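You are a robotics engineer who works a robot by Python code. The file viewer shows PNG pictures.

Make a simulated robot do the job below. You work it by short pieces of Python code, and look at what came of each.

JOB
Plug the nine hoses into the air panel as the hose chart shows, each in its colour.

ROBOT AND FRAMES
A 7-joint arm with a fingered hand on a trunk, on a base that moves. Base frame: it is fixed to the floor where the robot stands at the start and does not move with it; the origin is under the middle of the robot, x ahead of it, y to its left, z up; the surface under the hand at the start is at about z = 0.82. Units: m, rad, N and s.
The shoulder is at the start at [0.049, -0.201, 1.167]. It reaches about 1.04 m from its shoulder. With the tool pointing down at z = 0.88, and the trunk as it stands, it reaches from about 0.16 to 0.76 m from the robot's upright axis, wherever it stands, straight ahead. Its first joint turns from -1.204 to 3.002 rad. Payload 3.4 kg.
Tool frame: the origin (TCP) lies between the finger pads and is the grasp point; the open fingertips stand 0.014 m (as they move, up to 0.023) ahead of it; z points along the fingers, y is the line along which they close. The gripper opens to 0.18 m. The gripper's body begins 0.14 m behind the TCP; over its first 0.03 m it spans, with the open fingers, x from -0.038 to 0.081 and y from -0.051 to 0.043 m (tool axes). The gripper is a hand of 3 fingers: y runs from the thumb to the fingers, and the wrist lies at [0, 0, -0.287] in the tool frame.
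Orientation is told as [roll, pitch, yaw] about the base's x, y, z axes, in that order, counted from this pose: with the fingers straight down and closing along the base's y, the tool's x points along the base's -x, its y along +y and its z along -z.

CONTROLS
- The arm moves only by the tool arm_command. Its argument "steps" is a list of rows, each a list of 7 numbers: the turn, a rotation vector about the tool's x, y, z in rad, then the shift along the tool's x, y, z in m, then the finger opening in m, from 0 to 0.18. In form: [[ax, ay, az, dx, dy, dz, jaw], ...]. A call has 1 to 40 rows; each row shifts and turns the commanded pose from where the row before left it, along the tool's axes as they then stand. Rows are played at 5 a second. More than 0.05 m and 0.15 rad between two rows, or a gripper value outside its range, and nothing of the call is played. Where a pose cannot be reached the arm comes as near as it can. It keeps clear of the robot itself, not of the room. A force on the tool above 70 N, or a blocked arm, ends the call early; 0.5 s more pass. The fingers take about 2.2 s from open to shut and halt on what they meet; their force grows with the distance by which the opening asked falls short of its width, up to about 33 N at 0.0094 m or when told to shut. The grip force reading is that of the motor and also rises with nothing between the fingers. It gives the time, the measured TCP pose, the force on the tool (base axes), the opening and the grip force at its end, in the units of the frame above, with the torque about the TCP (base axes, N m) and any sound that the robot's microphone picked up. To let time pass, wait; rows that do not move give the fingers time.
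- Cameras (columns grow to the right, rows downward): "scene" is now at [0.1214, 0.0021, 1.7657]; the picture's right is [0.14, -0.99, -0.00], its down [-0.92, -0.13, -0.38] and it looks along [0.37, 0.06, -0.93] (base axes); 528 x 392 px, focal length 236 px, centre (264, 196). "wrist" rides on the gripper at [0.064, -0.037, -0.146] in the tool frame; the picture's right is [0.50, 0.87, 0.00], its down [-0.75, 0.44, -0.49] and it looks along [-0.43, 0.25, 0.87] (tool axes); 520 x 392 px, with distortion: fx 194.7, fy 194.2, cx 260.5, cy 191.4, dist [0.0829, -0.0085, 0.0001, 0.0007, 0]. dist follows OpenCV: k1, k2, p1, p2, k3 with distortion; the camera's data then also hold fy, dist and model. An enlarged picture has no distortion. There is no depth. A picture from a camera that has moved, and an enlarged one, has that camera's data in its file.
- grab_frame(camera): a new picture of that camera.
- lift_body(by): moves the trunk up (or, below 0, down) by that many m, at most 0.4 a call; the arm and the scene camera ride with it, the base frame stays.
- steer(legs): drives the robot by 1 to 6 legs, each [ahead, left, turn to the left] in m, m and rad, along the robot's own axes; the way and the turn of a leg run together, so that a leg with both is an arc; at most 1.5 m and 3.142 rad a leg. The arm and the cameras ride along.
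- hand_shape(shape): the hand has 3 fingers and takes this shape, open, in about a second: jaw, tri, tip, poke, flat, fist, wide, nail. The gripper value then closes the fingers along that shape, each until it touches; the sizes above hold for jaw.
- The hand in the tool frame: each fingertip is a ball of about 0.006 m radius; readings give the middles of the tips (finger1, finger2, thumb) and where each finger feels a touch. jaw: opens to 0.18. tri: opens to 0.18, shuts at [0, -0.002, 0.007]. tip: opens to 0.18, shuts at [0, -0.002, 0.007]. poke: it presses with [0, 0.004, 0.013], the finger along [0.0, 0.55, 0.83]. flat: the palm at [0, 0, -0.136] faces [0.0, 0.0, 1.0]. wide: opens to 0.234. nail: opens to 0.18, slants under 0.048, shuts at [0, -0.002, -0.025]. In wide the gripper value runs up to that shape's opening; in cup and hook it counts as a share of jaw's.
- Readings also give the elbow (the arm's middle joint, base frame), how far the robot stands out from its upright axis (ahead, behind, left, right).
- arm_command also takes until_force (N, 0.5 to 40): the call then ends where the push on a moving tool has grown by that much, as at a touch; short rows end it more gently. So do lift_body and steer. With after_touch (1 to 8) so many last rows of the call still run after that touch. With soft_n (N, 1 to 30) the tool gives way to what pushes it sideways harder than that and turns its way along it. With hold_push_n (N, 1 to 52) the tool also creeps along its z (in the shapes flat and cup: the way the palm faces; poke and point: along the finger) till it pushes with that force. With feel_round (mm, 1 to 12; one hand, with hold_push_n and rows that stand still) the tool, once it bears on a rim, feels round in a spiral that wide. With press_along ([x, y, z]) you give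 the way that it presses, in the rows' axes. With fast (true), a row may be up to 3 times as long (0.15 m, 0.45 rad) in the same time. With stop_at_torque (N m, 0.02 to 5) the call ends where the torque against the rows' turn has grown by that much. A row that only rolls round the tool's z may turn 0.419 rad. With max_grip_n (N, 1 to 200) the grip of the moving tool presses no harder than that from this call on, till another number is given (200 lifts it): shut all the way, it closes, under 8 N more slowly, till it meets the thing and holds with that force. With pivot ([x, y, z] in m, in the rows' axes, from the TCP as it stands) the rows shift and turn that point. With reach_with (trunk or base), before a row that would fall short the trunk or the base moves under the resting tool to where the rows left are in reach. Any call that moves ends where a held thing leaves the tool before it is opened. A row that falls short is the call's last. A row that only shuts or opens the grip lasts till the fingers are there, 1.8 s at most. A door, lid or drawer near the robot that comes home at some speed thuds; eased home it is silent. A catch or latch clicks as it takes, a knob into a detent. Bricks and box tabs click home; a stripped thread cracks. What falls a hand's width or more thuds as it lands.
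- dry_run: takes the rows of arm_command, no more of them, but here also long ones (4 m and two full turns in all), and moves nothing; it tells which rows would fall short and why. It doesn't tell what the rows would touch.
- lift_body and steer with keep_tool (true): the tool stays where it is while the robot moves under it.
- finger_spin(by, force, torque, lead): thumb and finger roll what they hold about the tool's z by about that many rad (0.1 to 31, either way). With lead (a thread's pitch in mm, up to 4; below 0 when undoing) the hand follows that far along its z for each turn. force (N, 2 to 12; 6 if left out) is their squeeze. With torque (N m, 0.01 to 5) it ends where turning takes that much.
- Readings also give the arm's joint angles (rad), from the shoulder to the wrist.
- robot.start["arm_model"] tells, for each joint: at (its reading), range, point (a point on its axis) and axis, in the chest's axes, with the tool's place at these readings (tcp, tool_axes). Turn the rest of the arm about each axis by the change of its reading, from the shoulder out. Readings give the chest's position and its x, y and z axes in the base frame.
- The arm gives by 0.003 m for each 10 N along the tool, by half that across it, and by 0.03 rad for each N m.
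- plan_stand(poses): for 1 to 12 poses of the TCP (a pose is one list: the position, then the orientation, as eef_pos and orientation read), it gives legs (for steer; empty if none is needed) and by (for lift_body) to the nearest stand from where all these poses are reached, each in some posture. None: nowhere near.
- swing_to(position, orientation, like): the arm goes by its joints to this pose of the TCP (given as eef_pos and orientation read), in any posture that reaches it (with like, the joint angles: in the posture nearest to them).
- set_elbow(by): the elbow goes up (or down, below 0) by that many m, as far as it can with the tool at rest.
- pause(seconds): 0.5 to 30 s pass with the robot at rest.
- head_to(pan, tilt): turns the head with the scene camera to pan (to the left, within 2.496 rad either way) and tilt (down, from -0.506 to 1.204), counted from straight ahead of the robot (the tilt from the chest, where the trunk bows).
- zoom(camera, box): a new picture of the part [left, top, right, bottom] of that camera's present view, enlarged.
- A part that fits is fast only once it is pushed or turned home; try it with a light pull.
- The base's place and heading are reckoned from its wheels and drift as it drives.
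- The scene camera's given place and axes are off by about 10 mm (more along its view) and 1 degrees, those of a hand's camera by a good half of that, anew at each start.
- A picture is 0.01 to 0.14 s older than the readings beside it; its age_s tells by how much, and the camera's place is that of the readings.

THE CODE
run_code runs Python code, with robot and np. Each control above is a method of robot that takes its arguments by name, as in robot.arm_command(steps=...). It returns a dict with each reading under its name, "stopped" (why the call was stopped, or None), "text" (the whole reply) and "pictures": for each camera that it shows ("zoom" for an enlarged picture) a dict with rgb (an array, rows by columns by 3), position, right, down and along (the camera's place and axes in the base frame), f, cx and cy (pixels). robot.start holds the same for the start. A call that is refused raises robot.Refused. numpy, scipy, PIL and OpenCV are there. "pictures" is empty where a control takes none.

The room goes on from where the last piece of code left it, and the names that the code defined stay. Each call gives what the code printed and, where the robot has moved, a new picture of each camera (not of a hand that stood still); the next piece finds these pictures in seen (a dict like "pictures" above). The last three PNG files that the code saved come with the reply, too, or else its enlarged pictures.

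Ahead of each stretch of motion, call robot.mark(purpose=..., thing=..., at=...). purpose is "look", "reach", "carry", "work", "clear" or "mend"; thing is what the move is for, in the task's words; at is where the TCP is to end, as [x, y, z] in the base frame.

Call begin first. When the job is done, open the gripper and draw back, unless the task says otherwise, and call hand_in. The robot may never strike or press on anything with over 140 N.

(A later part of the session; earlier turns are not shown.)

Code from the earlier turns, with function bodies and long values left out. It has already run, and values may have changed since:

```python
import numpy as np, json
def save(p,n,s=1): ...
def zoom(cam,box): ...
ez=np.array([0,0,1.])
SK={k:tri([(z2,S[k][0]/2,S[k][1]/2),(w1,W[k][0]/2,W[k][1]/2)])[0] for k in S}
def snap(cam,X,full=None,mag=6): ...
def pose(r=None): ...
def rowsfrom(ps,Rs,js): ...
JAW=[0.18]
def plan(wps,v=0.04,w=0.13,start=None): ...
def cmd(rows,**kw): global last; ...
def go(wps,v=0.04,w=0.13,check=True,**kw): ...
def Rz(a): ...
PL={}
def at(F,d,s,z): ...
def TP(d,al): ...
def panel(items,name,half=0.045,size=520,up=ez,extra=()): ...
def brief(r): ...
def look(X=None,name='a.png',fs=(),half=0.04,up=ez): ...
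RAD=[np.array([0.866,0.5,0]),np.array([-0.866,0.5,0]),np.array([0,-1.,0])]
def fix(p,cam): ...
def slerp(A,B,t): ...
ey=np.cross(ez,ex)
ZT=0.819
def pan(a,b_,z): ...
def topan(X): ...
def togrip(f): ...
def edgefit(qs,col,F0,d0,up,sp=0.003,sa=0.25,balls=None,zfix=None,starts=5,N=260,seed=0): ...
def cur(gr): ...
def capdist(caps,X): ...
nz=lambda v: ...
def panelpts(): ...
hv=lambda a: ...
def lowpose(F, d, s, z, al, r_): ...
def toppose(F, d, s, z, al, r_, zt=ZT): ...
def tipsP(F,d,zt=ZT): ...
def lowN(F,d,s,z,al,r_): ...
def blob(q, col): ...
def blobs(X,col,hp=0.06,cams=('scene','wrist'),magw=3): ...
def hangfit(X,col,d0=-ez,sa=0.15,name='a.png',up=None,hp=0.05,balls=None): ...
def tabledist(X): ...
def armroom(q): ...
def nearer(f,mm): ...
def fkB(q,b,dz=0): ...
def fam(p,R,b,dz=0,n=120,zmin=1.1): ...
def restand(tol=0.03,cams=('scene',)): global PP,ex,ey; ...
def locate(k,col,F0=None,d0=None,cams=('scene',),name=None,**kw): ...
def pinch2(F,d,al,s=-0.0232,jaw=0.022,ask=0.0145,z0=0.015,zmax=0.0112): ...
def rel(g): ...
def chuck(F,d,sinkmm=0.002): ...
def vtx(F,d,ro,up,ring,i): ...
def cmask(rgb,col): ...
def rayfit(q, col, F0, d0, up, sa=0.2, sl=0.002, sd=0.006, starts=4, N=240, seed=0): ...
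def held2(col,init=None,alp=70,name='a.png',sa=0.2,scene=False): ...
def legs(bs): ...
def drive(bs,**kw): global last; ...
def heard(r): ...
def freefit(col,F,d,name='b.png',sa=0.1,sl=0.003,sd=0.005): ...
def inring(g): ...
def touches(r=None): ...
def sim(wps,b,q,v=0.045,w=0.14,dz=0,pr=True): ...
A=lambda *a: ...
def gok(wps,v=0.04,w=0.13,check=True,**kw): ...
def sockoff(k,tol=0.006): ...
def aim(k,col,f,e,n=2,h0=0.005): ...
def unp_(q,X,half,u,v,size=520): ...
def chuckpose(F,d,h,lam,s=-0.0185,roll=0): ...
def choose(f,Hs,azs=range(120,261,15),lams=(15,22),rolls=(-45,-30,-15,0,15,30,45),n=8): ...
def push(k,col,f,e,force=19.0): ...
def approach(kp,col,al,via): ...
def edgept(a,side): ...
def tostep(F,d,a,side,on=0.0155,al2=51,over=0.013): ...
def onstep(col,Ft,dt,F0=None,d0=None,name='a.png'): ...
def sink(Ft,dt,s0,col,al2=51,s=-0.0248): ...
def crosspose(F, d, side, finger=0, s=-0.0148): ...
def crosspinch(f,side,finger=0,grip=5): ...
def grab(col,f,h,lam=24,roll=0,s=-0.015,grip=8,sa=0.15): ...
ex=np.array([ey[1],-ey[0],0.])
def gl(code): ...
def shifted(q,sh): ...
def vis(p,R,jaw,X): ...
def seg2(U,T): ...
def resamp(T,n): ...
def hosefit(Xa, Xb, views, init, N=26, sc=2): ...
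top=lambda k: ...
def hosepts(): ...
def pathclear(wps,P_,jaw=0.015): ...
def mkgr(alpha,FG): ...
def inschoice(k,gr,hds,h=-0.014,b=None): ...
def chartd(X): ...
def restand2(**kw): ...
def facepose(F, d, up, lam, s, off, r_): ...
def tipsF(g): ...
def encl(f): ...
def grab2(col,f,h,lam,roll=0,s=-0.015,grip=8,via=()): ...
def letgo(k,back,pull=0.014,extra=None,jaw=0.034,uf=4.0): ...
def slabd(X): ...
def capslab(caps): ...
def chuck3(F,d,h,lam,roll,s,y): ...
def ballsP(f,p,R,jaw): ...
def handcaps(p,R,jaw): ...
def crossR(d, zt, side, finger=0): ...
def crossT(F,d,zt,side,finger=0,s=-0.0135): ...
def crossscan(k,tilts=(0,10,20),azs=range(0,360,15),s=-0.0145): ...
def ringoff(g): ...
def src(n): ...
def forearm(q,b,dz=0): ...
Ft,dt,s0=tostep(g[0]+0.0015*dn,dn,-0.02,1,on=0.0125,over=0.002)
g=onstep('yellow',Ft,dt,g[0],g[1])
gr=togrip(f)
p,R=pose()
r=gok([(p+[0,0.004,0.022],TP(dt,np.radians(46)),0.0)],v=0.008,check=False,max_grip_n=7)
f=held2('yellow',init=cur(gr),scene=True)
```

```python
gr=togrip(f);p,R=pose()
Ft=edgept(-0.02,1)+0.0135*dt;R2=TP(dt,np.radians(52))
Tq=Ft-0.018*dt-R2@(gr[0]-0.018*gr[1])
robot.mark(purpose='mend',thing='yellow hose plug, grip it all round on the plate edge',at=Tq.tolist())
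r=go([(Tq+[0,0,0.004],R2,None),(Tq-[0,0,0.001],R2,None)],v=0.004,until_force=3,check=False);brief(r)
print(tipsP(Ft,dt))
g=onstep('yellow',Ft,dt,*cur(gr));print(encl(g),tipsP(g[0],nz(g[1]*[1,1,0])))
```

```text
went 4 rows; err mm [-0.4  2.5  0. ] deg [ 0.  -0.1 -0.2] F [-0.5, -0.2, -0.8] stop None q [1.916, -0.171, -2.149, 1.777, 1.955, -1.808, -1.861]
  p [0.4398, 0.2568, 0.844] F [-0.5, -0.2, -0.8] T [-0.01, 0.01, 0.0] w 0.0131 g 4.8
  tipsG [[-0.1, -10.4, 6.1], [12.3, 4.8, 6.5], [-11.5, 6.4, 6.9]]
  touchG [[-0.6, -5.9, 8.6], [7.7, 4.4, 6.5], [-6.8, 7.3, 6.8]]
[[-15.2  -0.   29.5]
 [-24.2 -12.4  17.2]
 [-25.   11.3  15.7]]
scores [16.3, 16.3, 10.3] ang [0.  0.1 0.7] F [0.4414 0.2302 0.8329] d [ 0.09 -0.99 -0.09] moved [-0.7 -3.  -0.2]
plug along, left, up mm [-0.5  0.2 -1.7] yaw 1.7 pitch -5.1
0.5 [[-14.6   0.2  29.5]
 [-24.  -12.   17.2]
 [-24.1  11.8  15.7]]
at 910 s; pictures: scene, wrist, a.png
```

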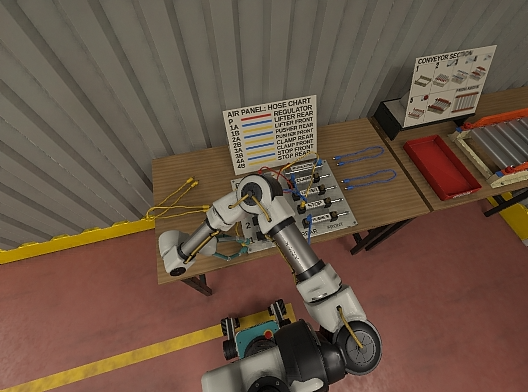

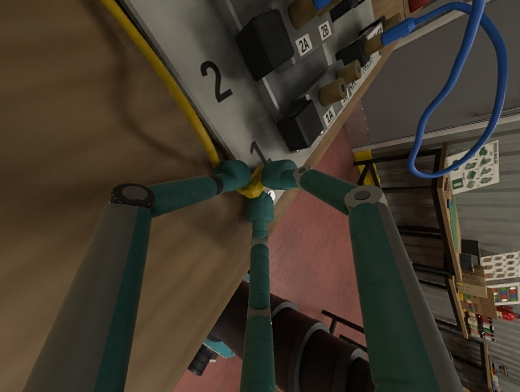

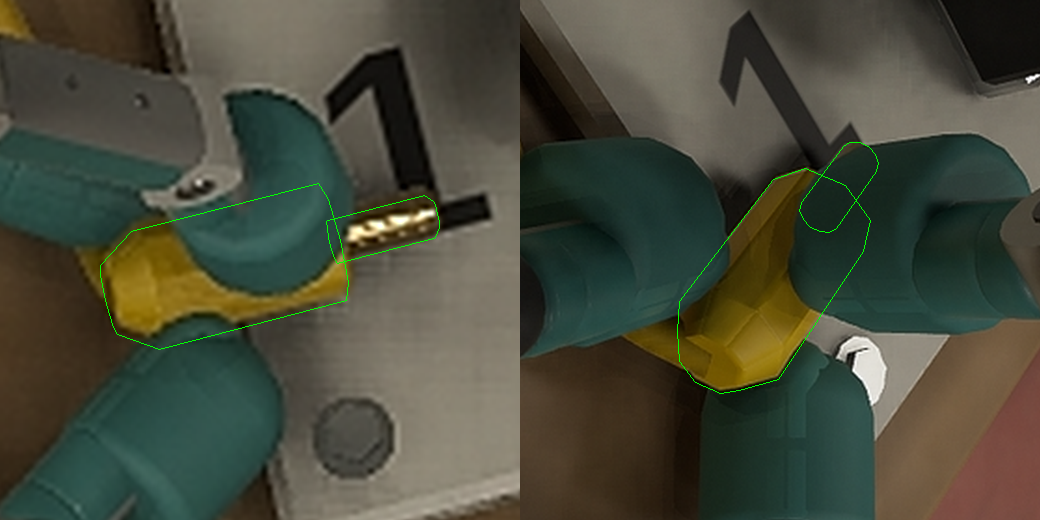

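```python
p,R=pose();lat=np.cross(ez,dt)*(g[0]-Ft)@np.cross(ez,dt)*0
Fg=np.r_[g[0][:2],Ft[2]]
Tb,_=lowpose(Fg,dt,-0.0238,0.0125,52,0.017);Tc,_=lowpose(Fg,dt,-0.0238,0.004,52,0.017);Ta=p-[0,0,0.0015]
print(((Tb-p)*1000).round(1))
r=cmd(rowsfrom([p,Ta,(Ta+Tb)/2,Tb],[R,R2,R2,R2],[0,JAW[0],0.022,0.022]))
r=go([(Tc,R2,None)],v=0.002,until_force=4.0,check=False);brief(r)
g=onstep('yellow',Ft,dt,g[0],g[1]);print(encl(g),tipsP(g[0],nz(g[1]*[1,1,0])))
```

```text
[ 0.5 -1.7 -1.5]
went 6 rows; err mm [ 0.6 -0.5  6.7] deg [ 0.  -0.1 -0. ] F [-1.2, 2.5, 3.0] stop stopped in row 4: the force on the tool changed by as much as was asked; the commanded pose now lies on the row's line, as far along as the tool got q [1.906, -0.166, -2.152, 1.777, 1.944, -1.806, -1.862]
  p [0.4409, 0.2546, 0.8407] F [-1.2, 2.5, 3.0] T [0.02, 0.03, 0.0] w 0.0212 g 0.1
  tipsG [[0.3, -19.1, 6.9], [13.5, 7.9, 6.6], [-14.9, 8.7, 7.1]]
  touchG [None, [13.7, 6.2, 12.7], [-18.1, 5.9, 15.7]]
  > stopped in row 4: the force on the tool changed by as much as was asked; the commanded pose now lies on the row's line, as far along as the tool got
scores [7.3, 6.6, 3.6] ang [0.  4.2 4.8] F [0.4312 0.2327 0.8337] d [-0.32 -0.94  0.16] moved [-10.6   1.7  -0.1]
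plug along, left, up mm [-4.8 -8.9  0.4] yaw -21.9 pitch 9.0
1.7 [[ -5.5   7.9  32.5]
 [-16.2 -10.7  11.4]
 [-27.   15.6  10.4]]
at 913 s; pictures: scene, wrist, a.png
```

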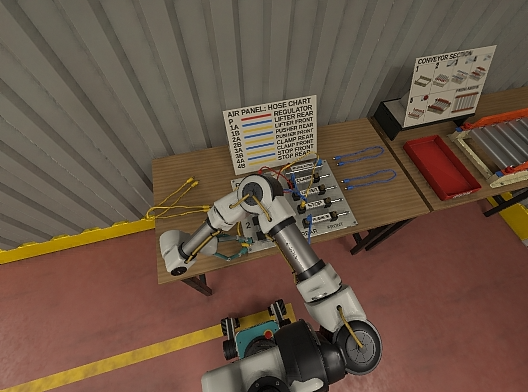

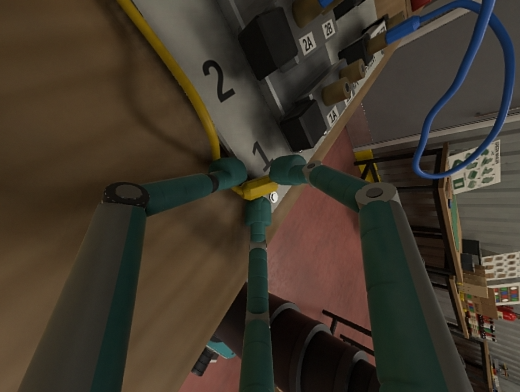

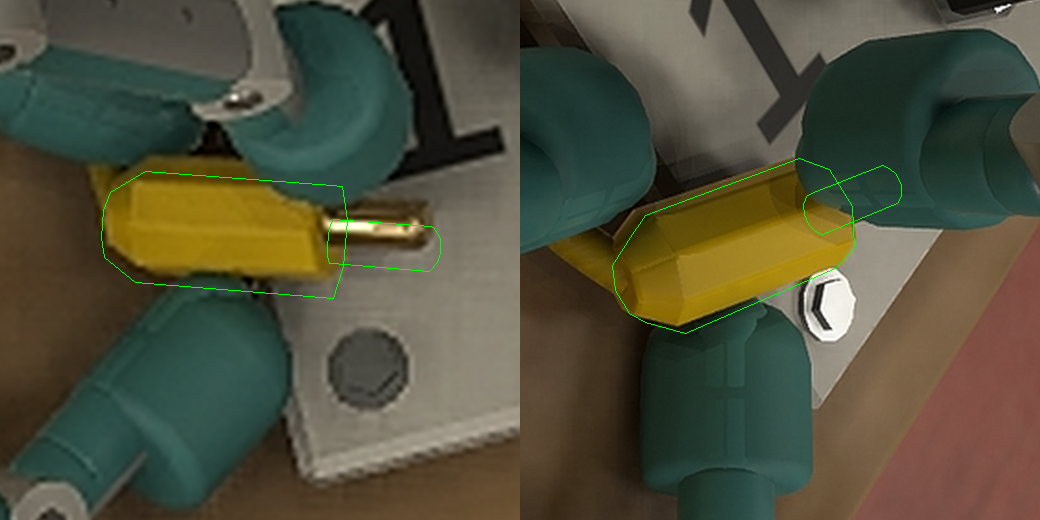

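```python
qs2=[fix(snap('scene',g[0]-0.012*g[1]),'scene'),fix(snap('wrist',g[0]-0.012*g[1],mag=4.5),'wrist')]
f1=edgefit(qs2,'yellow',g[0],g[1],ez,sp=0.002,sa=0.12);print(f1)
l=np.cross(ez,dt);print(((f1[0]-Ft)@np.c_[dt,l,ez]*1000).round(1),np.degrees(np.arcsin(f1[1]@l)).round(1),np.degrees(np.arcsin(f1[1][2])).round(1))
print(tipsP(f1[0],nz(f1[1]*[1,1,0])));print(tipsP(edgept(-0.02,1),dt))
panel([(q,[f1[:3]],f1[0]-0.02*f1[1]) for q in qs2],'a.png',half=0.04)
q=zoom('wrist',[150,60,370,226]);save(q,'b.png',2)
```

```text
scores [np.float64(26.6), np.float64(26.5), np.float64(26.5), np.float64(26.5), np.float64(26.5)] tip spread mm [0.  0.1 0.  0.1 0.2] ang [0.  0.2 0.  0.2 0.1]
(array([0.43435367, 0.23562314, 0.83909738]), array([-0.29169921, -0.90451547,  0.31106806]), np.float64(0.6370460694246085))
[-5.6 -6.9  3.6] -20.3 18.1
[[ -4.    6.4  32.5]
 [-14.8 -12.   11.4]
 [-25.3  14.4  10.4]]
[[  6.6   0.5  32.5]
 [-10.3 -12.7  11.4]
 [-10.4  15.7  10.4]]
at 913 s; pictures: a.png, b.png
```

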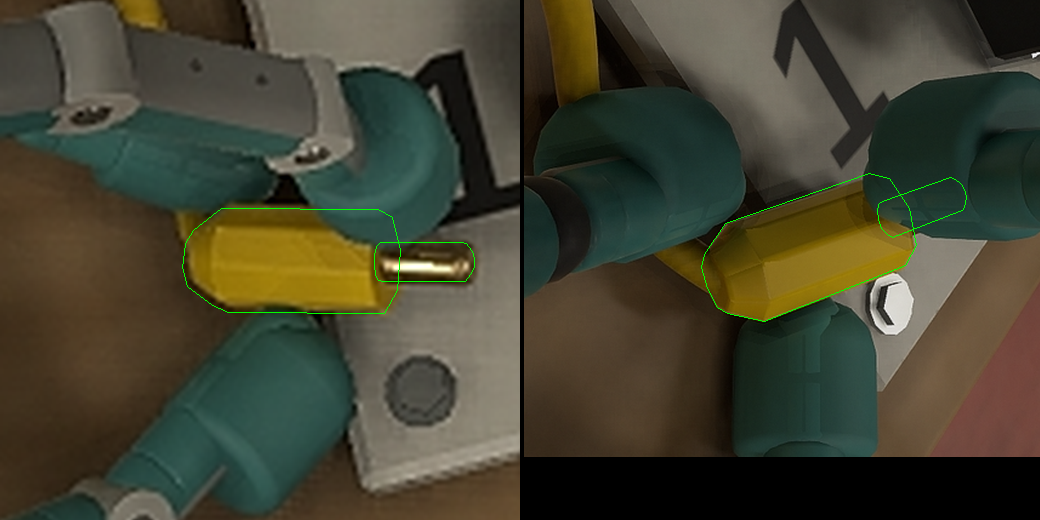

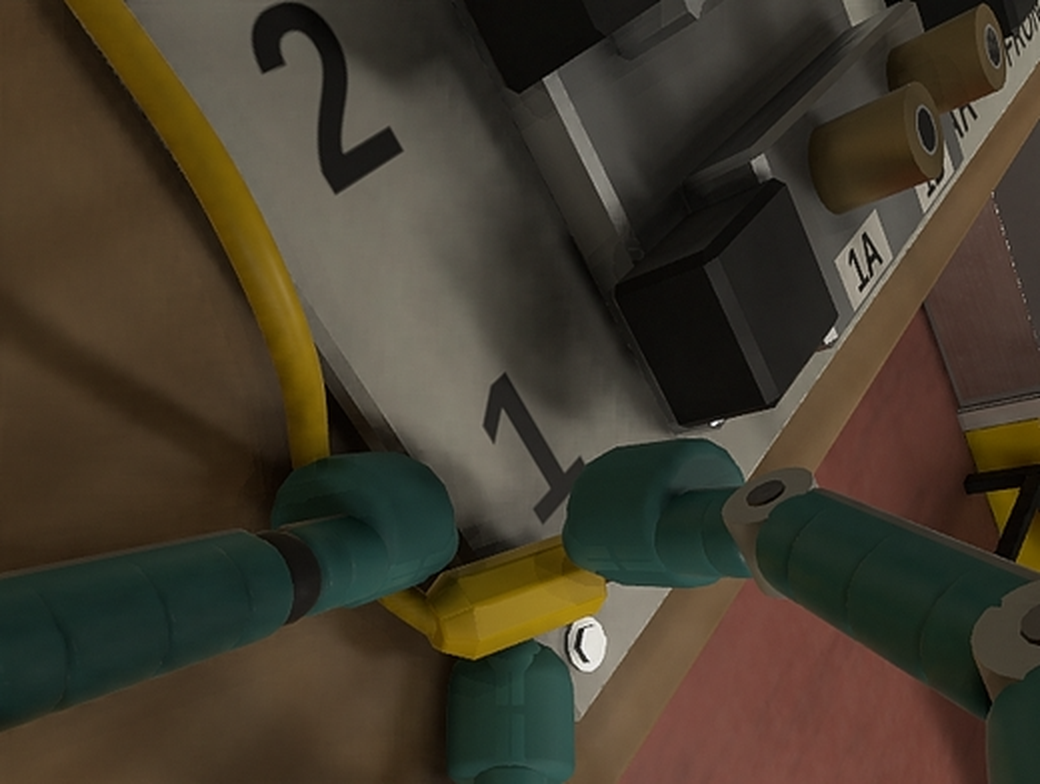

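```python
g=f1;dn=hv(273.5-18)
Tb,Rb_=lowpose(g[0],dn,-0.0225,0.0135,52,0.017);p,R=pose();print(((Tb-p)*1000).round(1))
r=go([(p+[0,0,0.002],slerp(R,Rb_,0.15),None),(Tb,Rb_,None)],v=0.004,w=0.1,until_force=5,check=False);brief(r)
def both(g,col,name='a.png',sp=0.002,sa=0.12):
    qs2=[fix(snap('scene',g[0]-0.012*g[1]),'scene'),fix(snap('wrist',g[0]-0.012*g[1],mag=4.5),'wrist')]
    f1=edgefit(qs2,col,g[0],g[1],ez,sp=sp,sa=sa)
    print('heading',(np.degrees(np.arctan2(f1[1][1],f1[1][0]))%360).round(1),'pitch',np.degrees(np.arcsin(f1[1][2])).round(1),'F',f1[0].round(4),'balls',tipsP(f1[0],nz(f1[1]*[1,1,0])).tolist())
    if name: panel([(q,[f1[:3]],f1[0]-0.015*f1[1]) for q in qs2],name,half=0.035)
    return f1
g=both(g,'yellow');print('on plate mm',round((g[0]-edgept(-0.02,1))@dt*1000,1))
```

```text
[-0.8  3.1  2.8]
went 4 rows; err mm [ 1.  -2.1 -0.5] deg [ -0.2   0.1 -12.9] F [0.2, 1.4, 2.0] stop stopped in row 3: the force on the tool changed by as much as was asked; the commanded pose now lies on the row's line, as far along as the tool got q [1.89, -0.15, -2.135, 1.723, 1.983, -1.827, -1.831]
  p [0.4411, 0.2556, 0.843] F [0.2, 1.4, 2.0] T [-0.01, -0.04, 0.02] w 0.0213 g 0.0
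  tipsG [[0.3, -19.1, 6.9], [16.5, 9.9, 6.5], [-15.1, 8.4, 7.2]]
  touchG [None, [10.2, 6.6, 8.8], [-17.6, 8.1, 13.9]]
  > stopped in row 3: the force on the tool changed by as much as was asked; the commanded pose now lies on the row's line, as far along as the tool got
scores [np.float64(28.8), np.float64(28.1), np.float64(27.5), np.float64(27.4), np.float64(27.4)] tip spread mm [0.  0.9 3.2 3.1 3.1] ang [0.  1.5 4.7 4.5 4.5]
heading 237.3 pitch 18.1 F [0.4286 0.2369 0.8408] balls [[-7.5, 9.1, 34.7], [-14.8, -14.2, 12.2], [-29.9, 13.6, 13.0]]
on plate mm 6.2
at 915 s; pictures: scene, wrist, a.png
```

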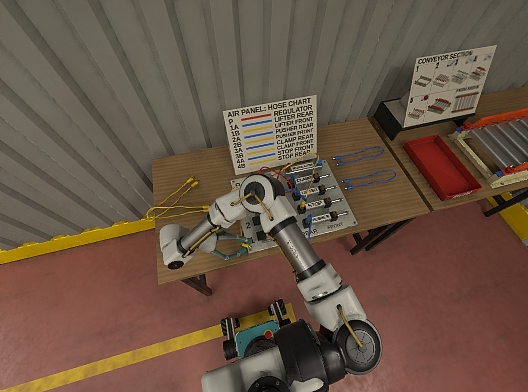

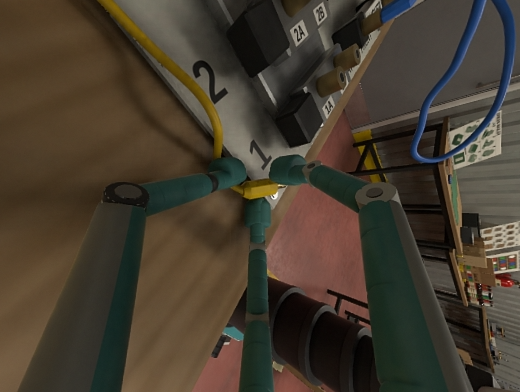

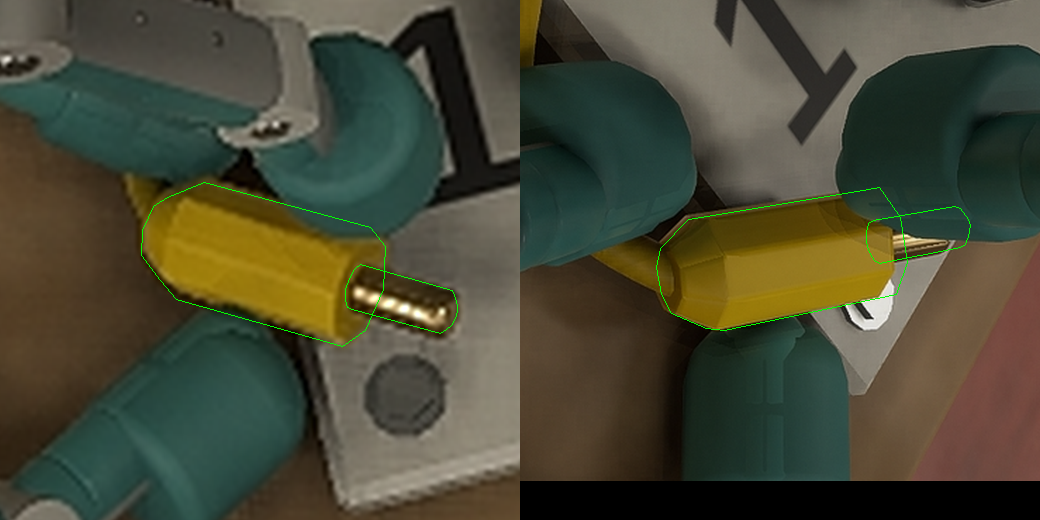

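```python
p,R=pose()
r=cmd(rowsfrom([p,p+[0,0,0.003],p+[0,0,0.007],p+[0,0,0.014],p+[0,0,0.022]],[R]*5,[0,0.027,0.032,0.032,0.032]));brief(r);print(heard(r))
look(g[0]-0.02*g[1],half=0.06)
q=zoom('wrist',[130,50,390,246]);save(q,'b.png',2)
```

```text
p [0.4405, 0.2552, 0.8639] F [-0.1, 0.6, -0.6] T [-0.01, 0.01, 0.0] w 0.0313 g 0.0
  tipsG [[0.2, -21.6, 7.3], [19.1, 12.7, 8.5], [-19.4, 11.0, 8.5]]
[]
at 917 s; pictures: scene, wrist, a.png, b.png
```

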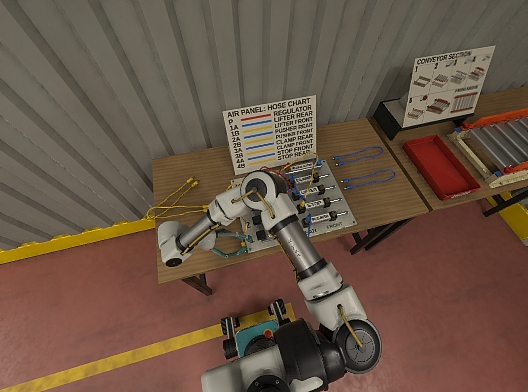

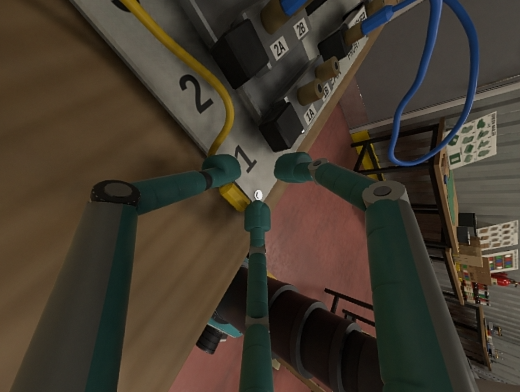

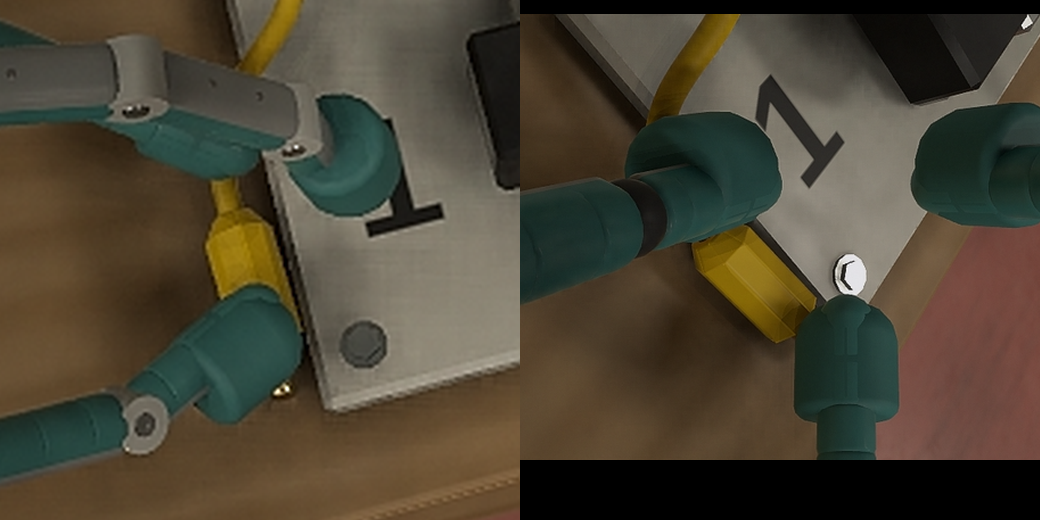

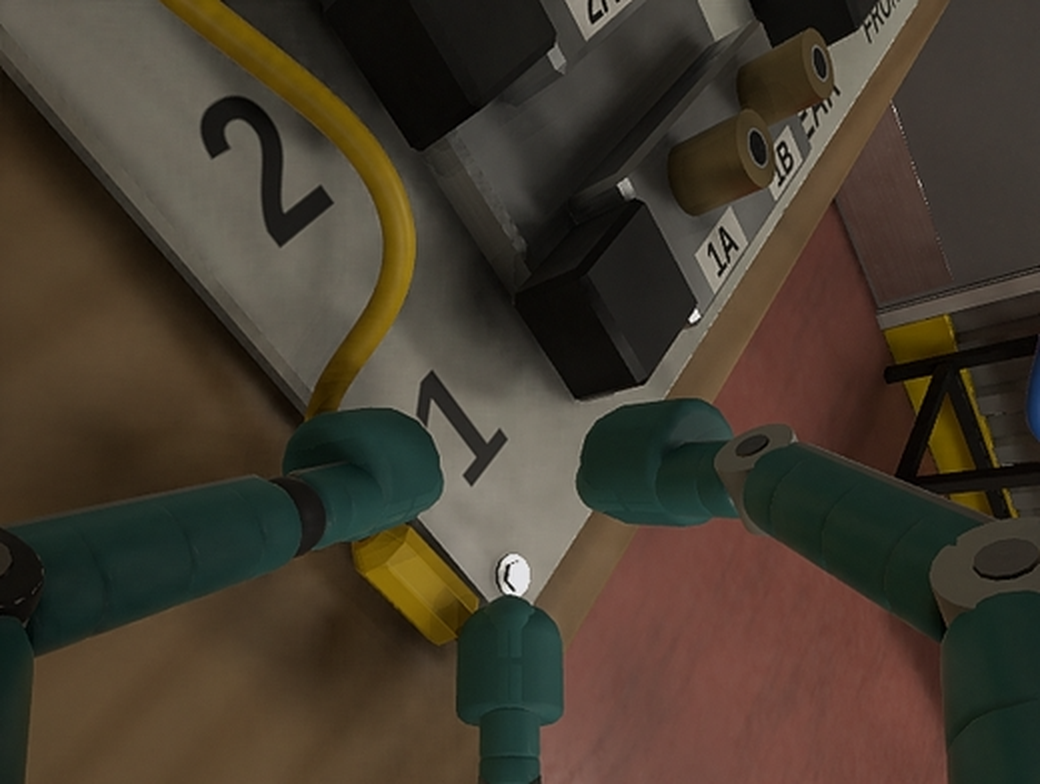

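```python
qs=fix(zoom('scene',[190,160,322,258]),'scene');save(qs,'a.png',2)
qw=fix(zoom('wrist',[60,0,400,256]),'wrist');save(qw,'b.png',2)
F0=pan(-0.072,0.396,ZT+0.0075);print(topan(edgept(-0.02,1)))
g=both((F0,hv(187)),'yellow',name='c.png',sp=0.005,sa=0.1);print(topan(g[0]))
```

```text
[-0.02    0.3875]
scores [np.float64(-23.1), np.float64(-33.3), np.float64(-33.6), np.float64(-35.0), np.float64(-45.0)] tip spread mm [ 0.  17.4 18.  19.9 17.6] ang [ 0.  30.7 32.6 33.5 19.6]
heading 179.7 pitch 13.4 F [0.4083 0.2569 0.8325] balls [[-31.5, 20.7, 57.3], [-13.1, -0.0, 29.7], [-51.6, 1.9, 31.0]]
[-0.05160781  0.40248619]
at 917 s; pictures: a.png, b.png, c.png
```

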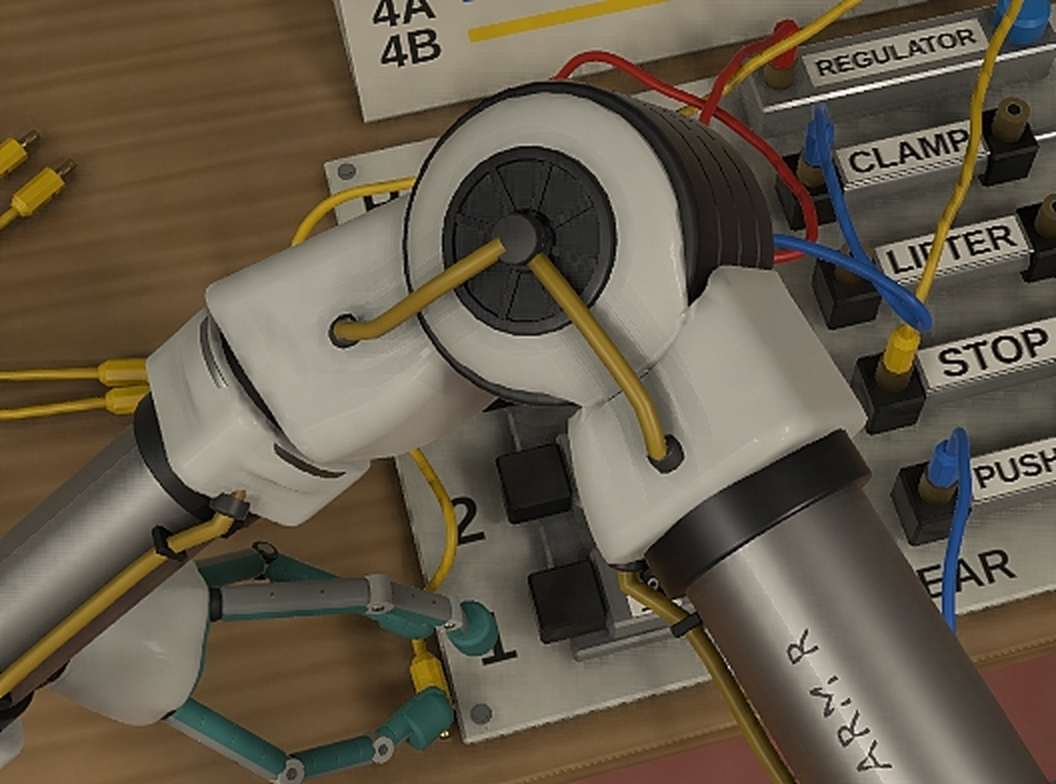

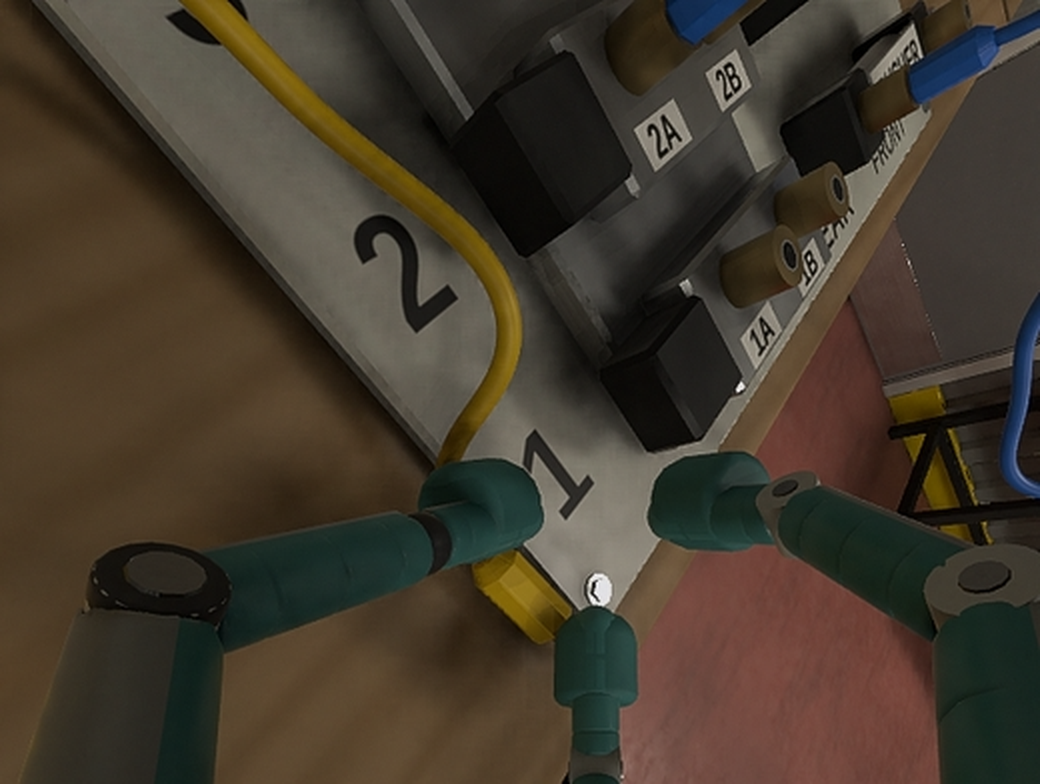

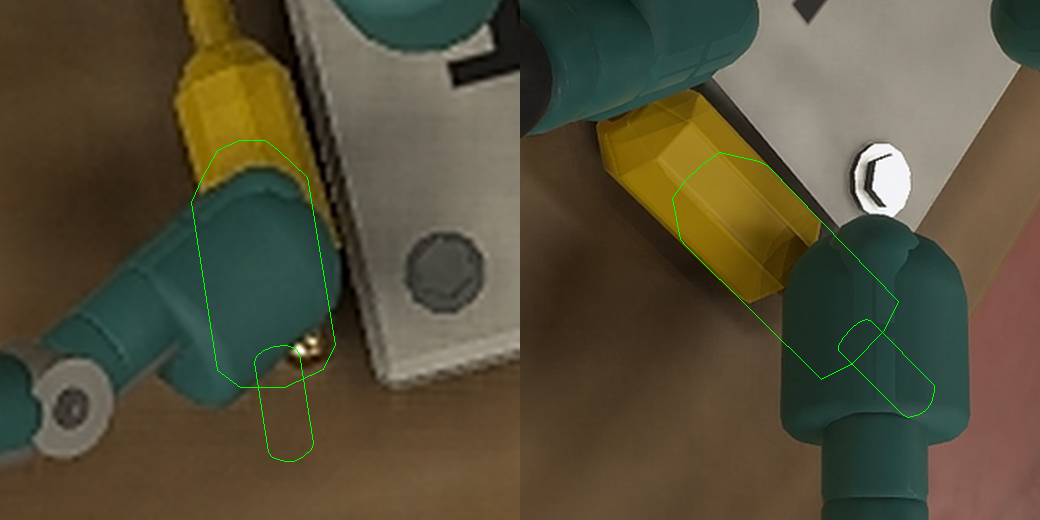

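```python
F0=A(0.423,0.2555,ZT+0.007)
qs2=[fix(snap('scene',F0),'scene'),fix(snap('wrist',F0+[0.012,0,0],mag=4.5),'wrist')]
g=edgefit(qs2,'yellow',F0,hv(190),ez,sp=0.002,sa=0.06,zfix=ZT+0.0078);print(g,topan(g[0]),topan(g[0]-0.027*g[1]),np.degrees(np.arctan2(g[1][1],g[1][0]))%360)
panel([(q,[g[:3]],g[0]-0.015*g[1]) for q in qs2],'a.png',half=0.035)
dn=nz(g[1]*[1,1,0]);l=np.cross(ez,dn)
for al in (12,17,22):
    Rc=TP(l,np.radians(al));r_=0.0195
    # ring centre over the plug, low balls 9.3 mm over the table
    Tc=at(g[0],dn,-0.015,ZT+0.0093+r_/2*np.sin(np.radians(al)))-0.007*Rc[:,2]-0.0035*l
    t=np.array([Tc+Rc@(r_*rh+0.007*ez) for rh in RAD]);print(al,(np.c_[(t-g[0])@dn,(t-g[0])@l,t[:,2]-ZT]*1000).round(1).tolist(),int(capdist(handcaps(Tc,Rc,0.027),panelpts()).min()*1000),int(capdist(handcaps(Tc,Rc,0.027),hosepts()).min()*1000))
```

```text
scores [np.float64(37.8), np.float64(37.7), np.float64(37.5), np.float64(37.5), np.float64(37.4)] tip spread mm [0.  0.1 0.1 0.1 0.1] ang [0.  0.1 0.  0.1 0.1]
(array([0.42204663, 0.25495122, 0.82524883]), array([-0.99262918, -0.11948897, -0.0202412 ]), np.float64(0.46569277757459243)) [-0.03802502  0.39965398] [-0.01107643  0.40122709] 186.86402363069413
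12 [[-15.0, 15.6, 15.4], [1.9, -13.0, 9.3], [-31.9, -13.0, 9.3]] 21 105
17 [[-15.0, 15.1, 17.9], [1.9, -12.8, 9.3], [-31.9, -12.8, 9.3]] 26 111
22 [[-15.0, 14.6, 20.3], [1.9, -12.5, 9.3], [-31.9, -12.5, 9.3]] 28 118
at 917 s; pictures: a.png
```

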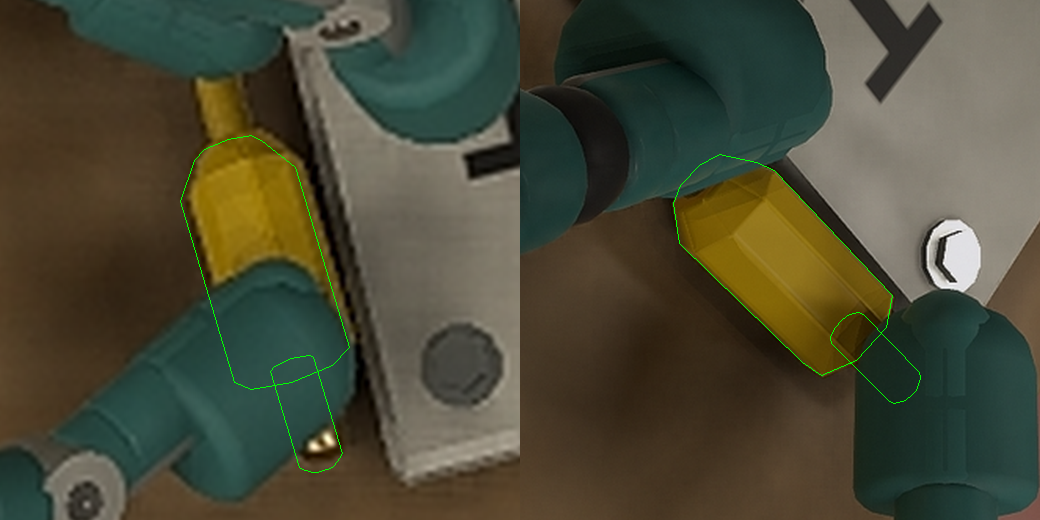

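```python
al=13;Rc=TP(l,np.radians(al));r_=0.021
Tc=at(g[0],dn,-0.0155,ZT+0.0093+r_/2*np.sin(np.radians(al)))-0.007*Rc[:,2]-0.006*l
robot.mark(purpose='mend',thing='yellow hose plug, draw it away from the plate',at=Tc.tolist())
r=gok([(Tc+[0,0,0.011],Rc,0.030)],v=0.012,w=0.14)
g=both(g,'yellow',sa=0.04,sp=0.0015);dn=nz(g[1]*[1,1,0])
```

```text
went 5 rows; err mm [ 0.4 -0.  -0.1] deg [0.2 0.  0.2] F [0.0, -0.1, 0.3] stop None q [1.958, 0.344, -2.0, 2.211, 1.663, -1.374, -1.902]
scores [np.float64(28.8), np.float64(28.6), np.float64(28.4), np.float64(28.4), np.float64(28.2)] tip spread mm [0.  0.1 0.  0.  0. ] ang [0.  0.1 0.  0.1 0. ]
heading 186.1 pitch -2.0 F [0.4216 0.2563 0.8263] balls [[-16.1, 16.4, 27.2], [2.9, -14.5, 19.2], [-33.8, -14.3, 19.0]]
at 918 s; pictures: scene, wrist, a.png
```

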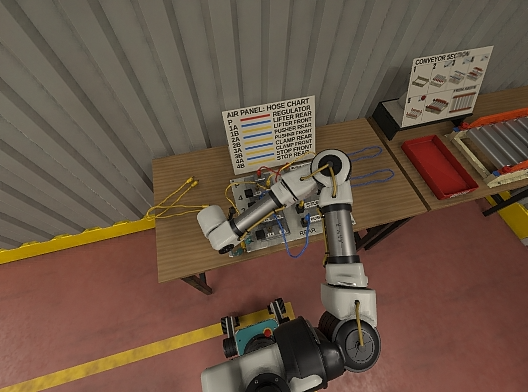

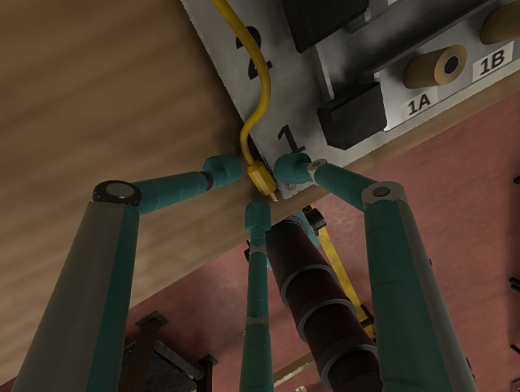

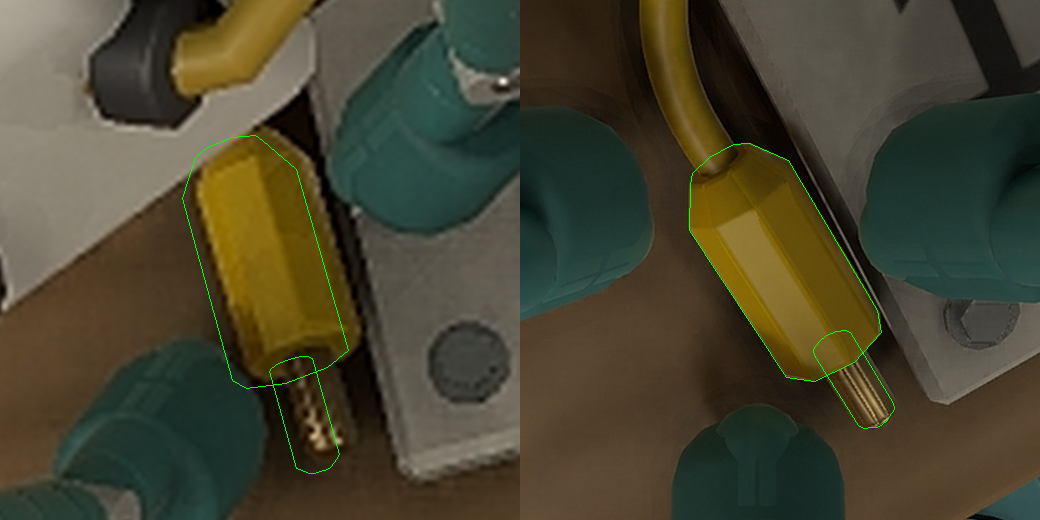

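```python
l=np.cross(ez,dn);g=(g[0]+0.0006*l,g[1],g[2])
Tc=at(g[0],dn,-0.0148,ZT+0.0093+r_/2*np.sin(np.radians(al)))-0.007*Rc[:,2]-0.006*l
r=gok([(Tc+[0,0,0.005],Rc,None)],v=0.006,check=False)
r=go([(Tc-[0,0,0.005],Rc,None)],v=0.002,until_force=3.0,check=False);print(tipsP(g[0],dn));brief(r)
p,R=pose();e=np.clip((Tc-p)*[1,1,0],-0.002,0.002)-[0,0,0.0008]
r=cmd(rowsfrom([p]+[p+e]*3,[R]*4,[0,0.008,0.008,0.008]),max_grip_n=3);brief(r);print(tipsP(g[0],dn),touches())
g=both(g,'yellow',sa=0.04,sp=0.0015)
```

```text
went 2 rows; err mm [-0.9 -0.2  0.2] deg [ 0.2 -0.1  0.1] F [-0.2, -0.1, 0.0] stop None q [1.948, 0.342, -2.007, 2.213, 1.651, -1.368, -1.895]
went 6 rows; err mm [-0.4 -0.2  4.9] deg [-0.4 -0.1 -0.2] F [0.1, -0.7, 0.2] stop stopped in row 6: the force on the tool changed by as much as was asked; the commanded pose now lies on the row's line, as far along as the tool got q [1.937, 0.347, -2.012, 2.215, 1.632, -1.361, -1.901]
[[-14.5  15.2  16. ]
 [  4.4 -15.9   9.4]
 [-32.  -15.6   8.1]]
  p [0.4351, 0.2646, 0.8374] F [0.1, -0.7, 0.2] T [0.01, -0.02, -0.03] w 0.0296 g 0.0
  tipsG [[0.2, -21.6, 7.3], [18.6, 10.5, 6.9], [-17.8, 9.9, 8.3]]
  touchG [None, None, [-18.1, 15.0, 15.1]]
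  > stopped in row 6: the force on the tool changed by as much as was asked; the commanded pose now lies on the row's line, as far along as the tool got
  p [0.4353, 0.2647, 0.8376] F [-0.7, -0.3, 3.4] T [-0.1, -0.02, 0.0] w 0.0196 g 3.4
  tipsG [[0.1, -17.8, 7.0], [10.8, 6.6, 5.9], [-9.6, 5.8, 6.1]]
  > mean force: [-0.21, -0.85, 3.11]
  touchG [[0.6, -14.6, 12.1], [9.4, 1.7, 9.1], [-10.9, 1.5, 9.8]]
[[-14.8  11.4  15.8]
 [ -3.6 -12.4  11.4]
 [-24.1 -12.   11.4]] 3
scores [np.float64(15.1), np.float64(15.1), np.float64(14.9), np.float64(14.9), np.float64(14.9)] tip spread mm [0.  0.1 0.1 0.  0. ] ang [0.  0.1 0.1 0.  0. ]
heading 186.5 pitch -0.3 F [0.4228 0.2551 0.8243] balls [[-13.6, 10.9, 15.8], [-2.6, -13.0, 11.4], [-23.0, -12.5, 11.4]]
at 921 s; pictures: scene, wrist, a.png
```

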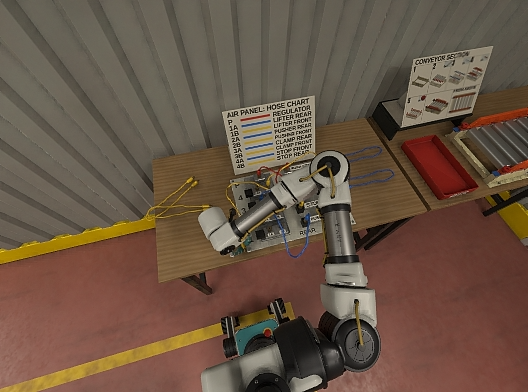

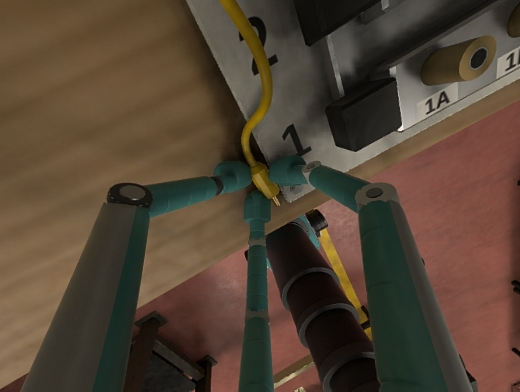

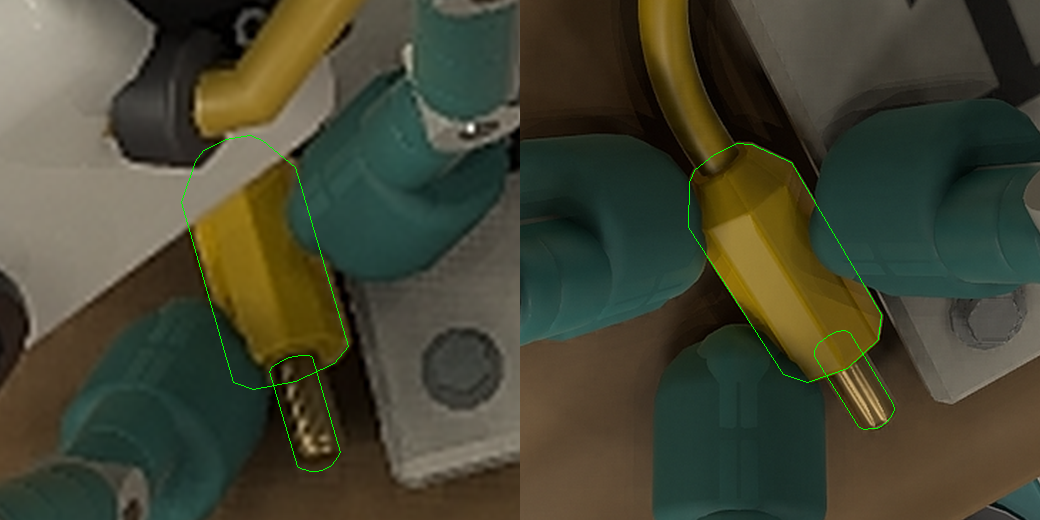

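```python
gr=togrip(g);p,R=pose();R1=Rz(np.radians(16))@R
pe=p+0.042*ey+0.02*ex
robot.mark(purpose='mend',thing='yellow hose plug, draw it away from the plate',at=pe.tolist())
r=go([(p+[0,0.004,0.003],R,None),(p+0.028*ey+0.006*ex+[0,0,0.003],slerp(R,R1,0.5),None),(pe+[0,0,0.0005],R1,None)],v=0.012,check=False,until_force=6);brief(r)
g=both(cur(gr),'yellow',sa=0.08,sp=0.002);print(topan(g[0]))
```

```text
went 5 rows; err mm [-0.7  2.7 -0.5] deg [-0.  -0.2  0.2] F [-1.8, -1.2, 3.8] stop None q [1.911, 0.25, -1.983, 2.129, 1.595, -1.374, -2.147]
  p [0.452, 0.3105, 0.8376] F [-1.8, -1.2, 3.8] T [-0.05, 0.02, -0.04] w 0.0177 g 3.2
  tipsG [[1.4, -16.2, 7.2], [8.6, 7.4, 6.4], [-9.3, 5.6, 6.0]]
  touchG [[0.5, -11.7, 7.7], [9.6, 2.6, 8.7], [-8.3, 0.3, 8.1]]
scores [np.float64(12.7), np.float64(12.5), np.float64(12.4), np.float64(12.4), np.float64(12.3)] tip spread mm [0.  0.  0.1 0.1 0.2] ang [0.  0.  0.1 0.2 0.1]
heading 196.1 pitch 0.3 F [0.4407 0.2965 0.8249] balls [[-15.4, 7.1, 15.2], [-5.5, -15.1, 10.7], [-23.4, -15.5, 11.5]]
[-0.01685967  0.43998116]
at 924 s; pictures: scene, wrist, a.png
```

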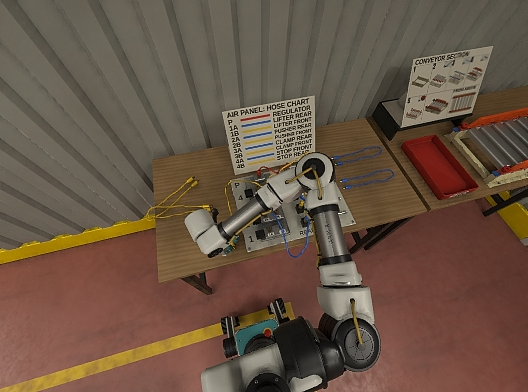

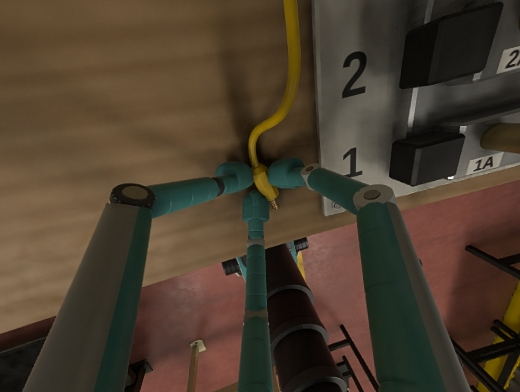

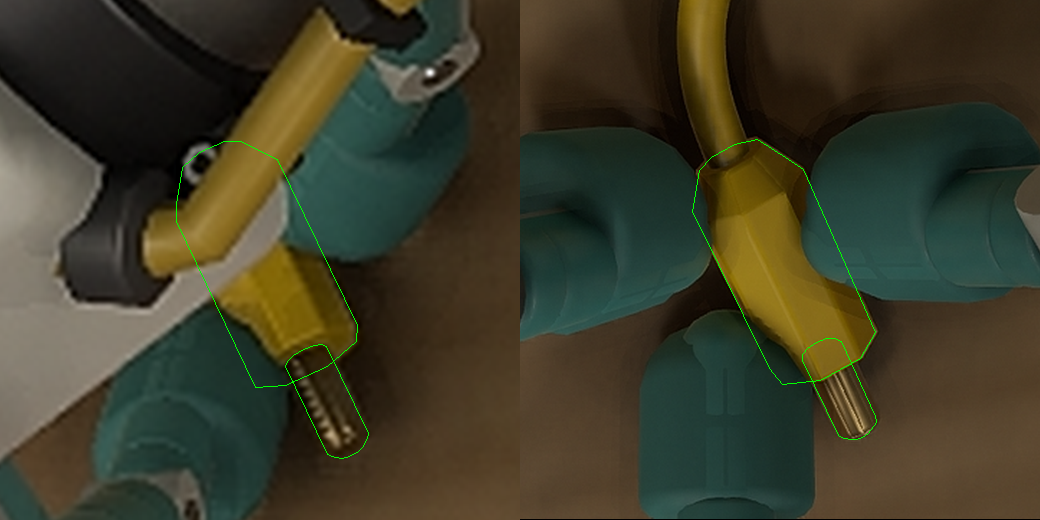

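```python
p,R=pose();dn=nz(g[1]*[1,1,0]);PL['YC']=(at(g[0],dn,0,ZT+0.0075),dn,0.4)
T,Rp=lowpose(PL['YC'][0],dn,-0.0245,0.024,45,0.017)
robot.mark(purpose='reach',thing='yellow hose plug for CLAMP FRONT',at=(T-[0,0,0.015]).tolist())
r=cmd(rowsfrom([p,p+[0,0,0.001]],[R,R],[0,0.028]))
r=gok([(p+[0,0,0.016],R,0.028),(T+[0,0,0.012],slerp(R,Rp,0.6),0.025),(T,Rp,0.022)],0.02,0.14);print(r['elbow'])
f=locate('YC','yellow',cams=('wrist',),name='b.png');print(tipsP(f[0],f[1]),topan(f[0]))
for a in (0.0,0.03):
    Ft=edgept(a,1)+0.014*(-ey);T2,R2=lowpose(Ft,-ey,-0.023,0.0105,51,0.016);print(robot.dry_run(steps=plan([(T2+[0,0.04,0.02],R2,0.022),(T2,R2,0.022)]))['text'][:200])
```

```text
went 14 rows; err mm [0.4 0.5 1.1] deg [-0.1  0.1 -0.2] F [0.5, -0.4, 0.4] stop None q [1.796, 0.089, -2.007, 1.257, 2.436, -1.735, -1.253]
[0.4505, 0.0931, 1.2125]
YC [0.4398 0.299  0.8268] dir 167.8 pitch 0.0 rms 0.42 moved [-0.9  2.5  0.3]
[[ -6.3  -1.1  43.8]
 [-16.4 -23.1  25.3]
 [-30.6   4.   24.8]] [-0.01764269  0.44251056]
every row is in reach
fingertips at the last pose, as now bent (base frame): [[0.46, 0.238, 0.849], [0.444, 0.254, 0.828], [0.474, 0.255, 0.827]]
every row is in reach
fingertips at the last pose, as now bent (base frame): [[0.49, 0.239, 0.849], [0.474, 0.256, 0.828], [0.504, 0.257, 0.827]]
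at 928 s; pictures: scene, wrist, b.png
```

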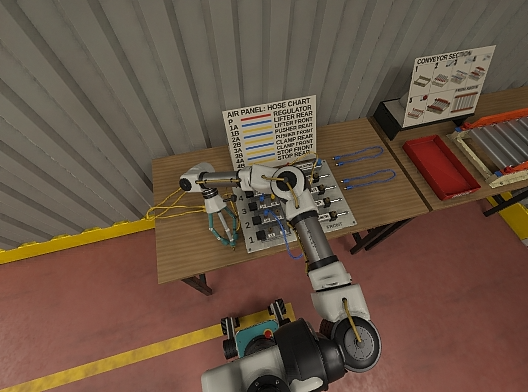

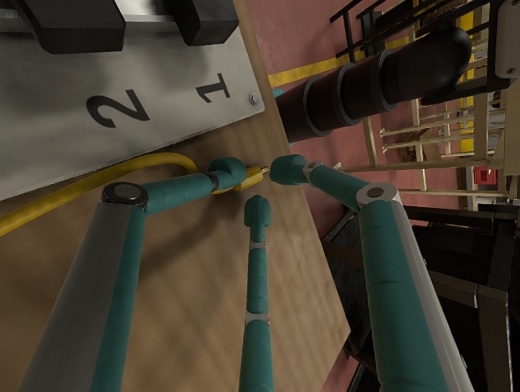

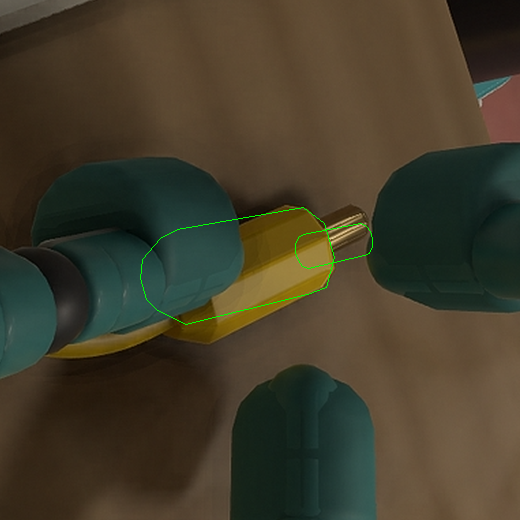

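```python
F0=A(0.440,0.299,ZT+0.007)
qs2=[fix(snap('scene',F0),'scene'),fix(snap('wrist',F0+[0.012,0,0],mag=4.5),'wrist')]
g=edgefit(qs2,'yellow',F0,hv(186),ez,sp=0.002,sa=0.1,zfix=ZT+0.0074);print(g,topan(g[0]),np.degrees(np.arctan2(g[1][1],g[1][0]))%360)
panel([(q,[g[:3]],g[0]-0.025*g[1]) for q in qs2],'a.png',half=0.05)
print(tipsP(g[0],nz(g[1]*[1,1,0])))
```

```text
scores [np.float64(23.8), np.float64(23.8), np.float64(23.5), np.float64(23.5), np.float64(23.4)] tip spread mm [0.  0.  0.1 0.1 0.1] ang [0.  0.  0.  0.  0.1]
(array([0.43957848, 0.29806284, 0.82666854]), array([-0.9997026 ,  0.024259  ,  0.00249264]), np.float64(0.6011639505239653)) [-0.01787698  0.44160674] 178.60992110037685
[[ -6.6  -0.8  43.8]
 [-20.5 -20.6  25.3]
 [-29.4   8.7  24.8]]
at 928 s; pictures: a.png
```

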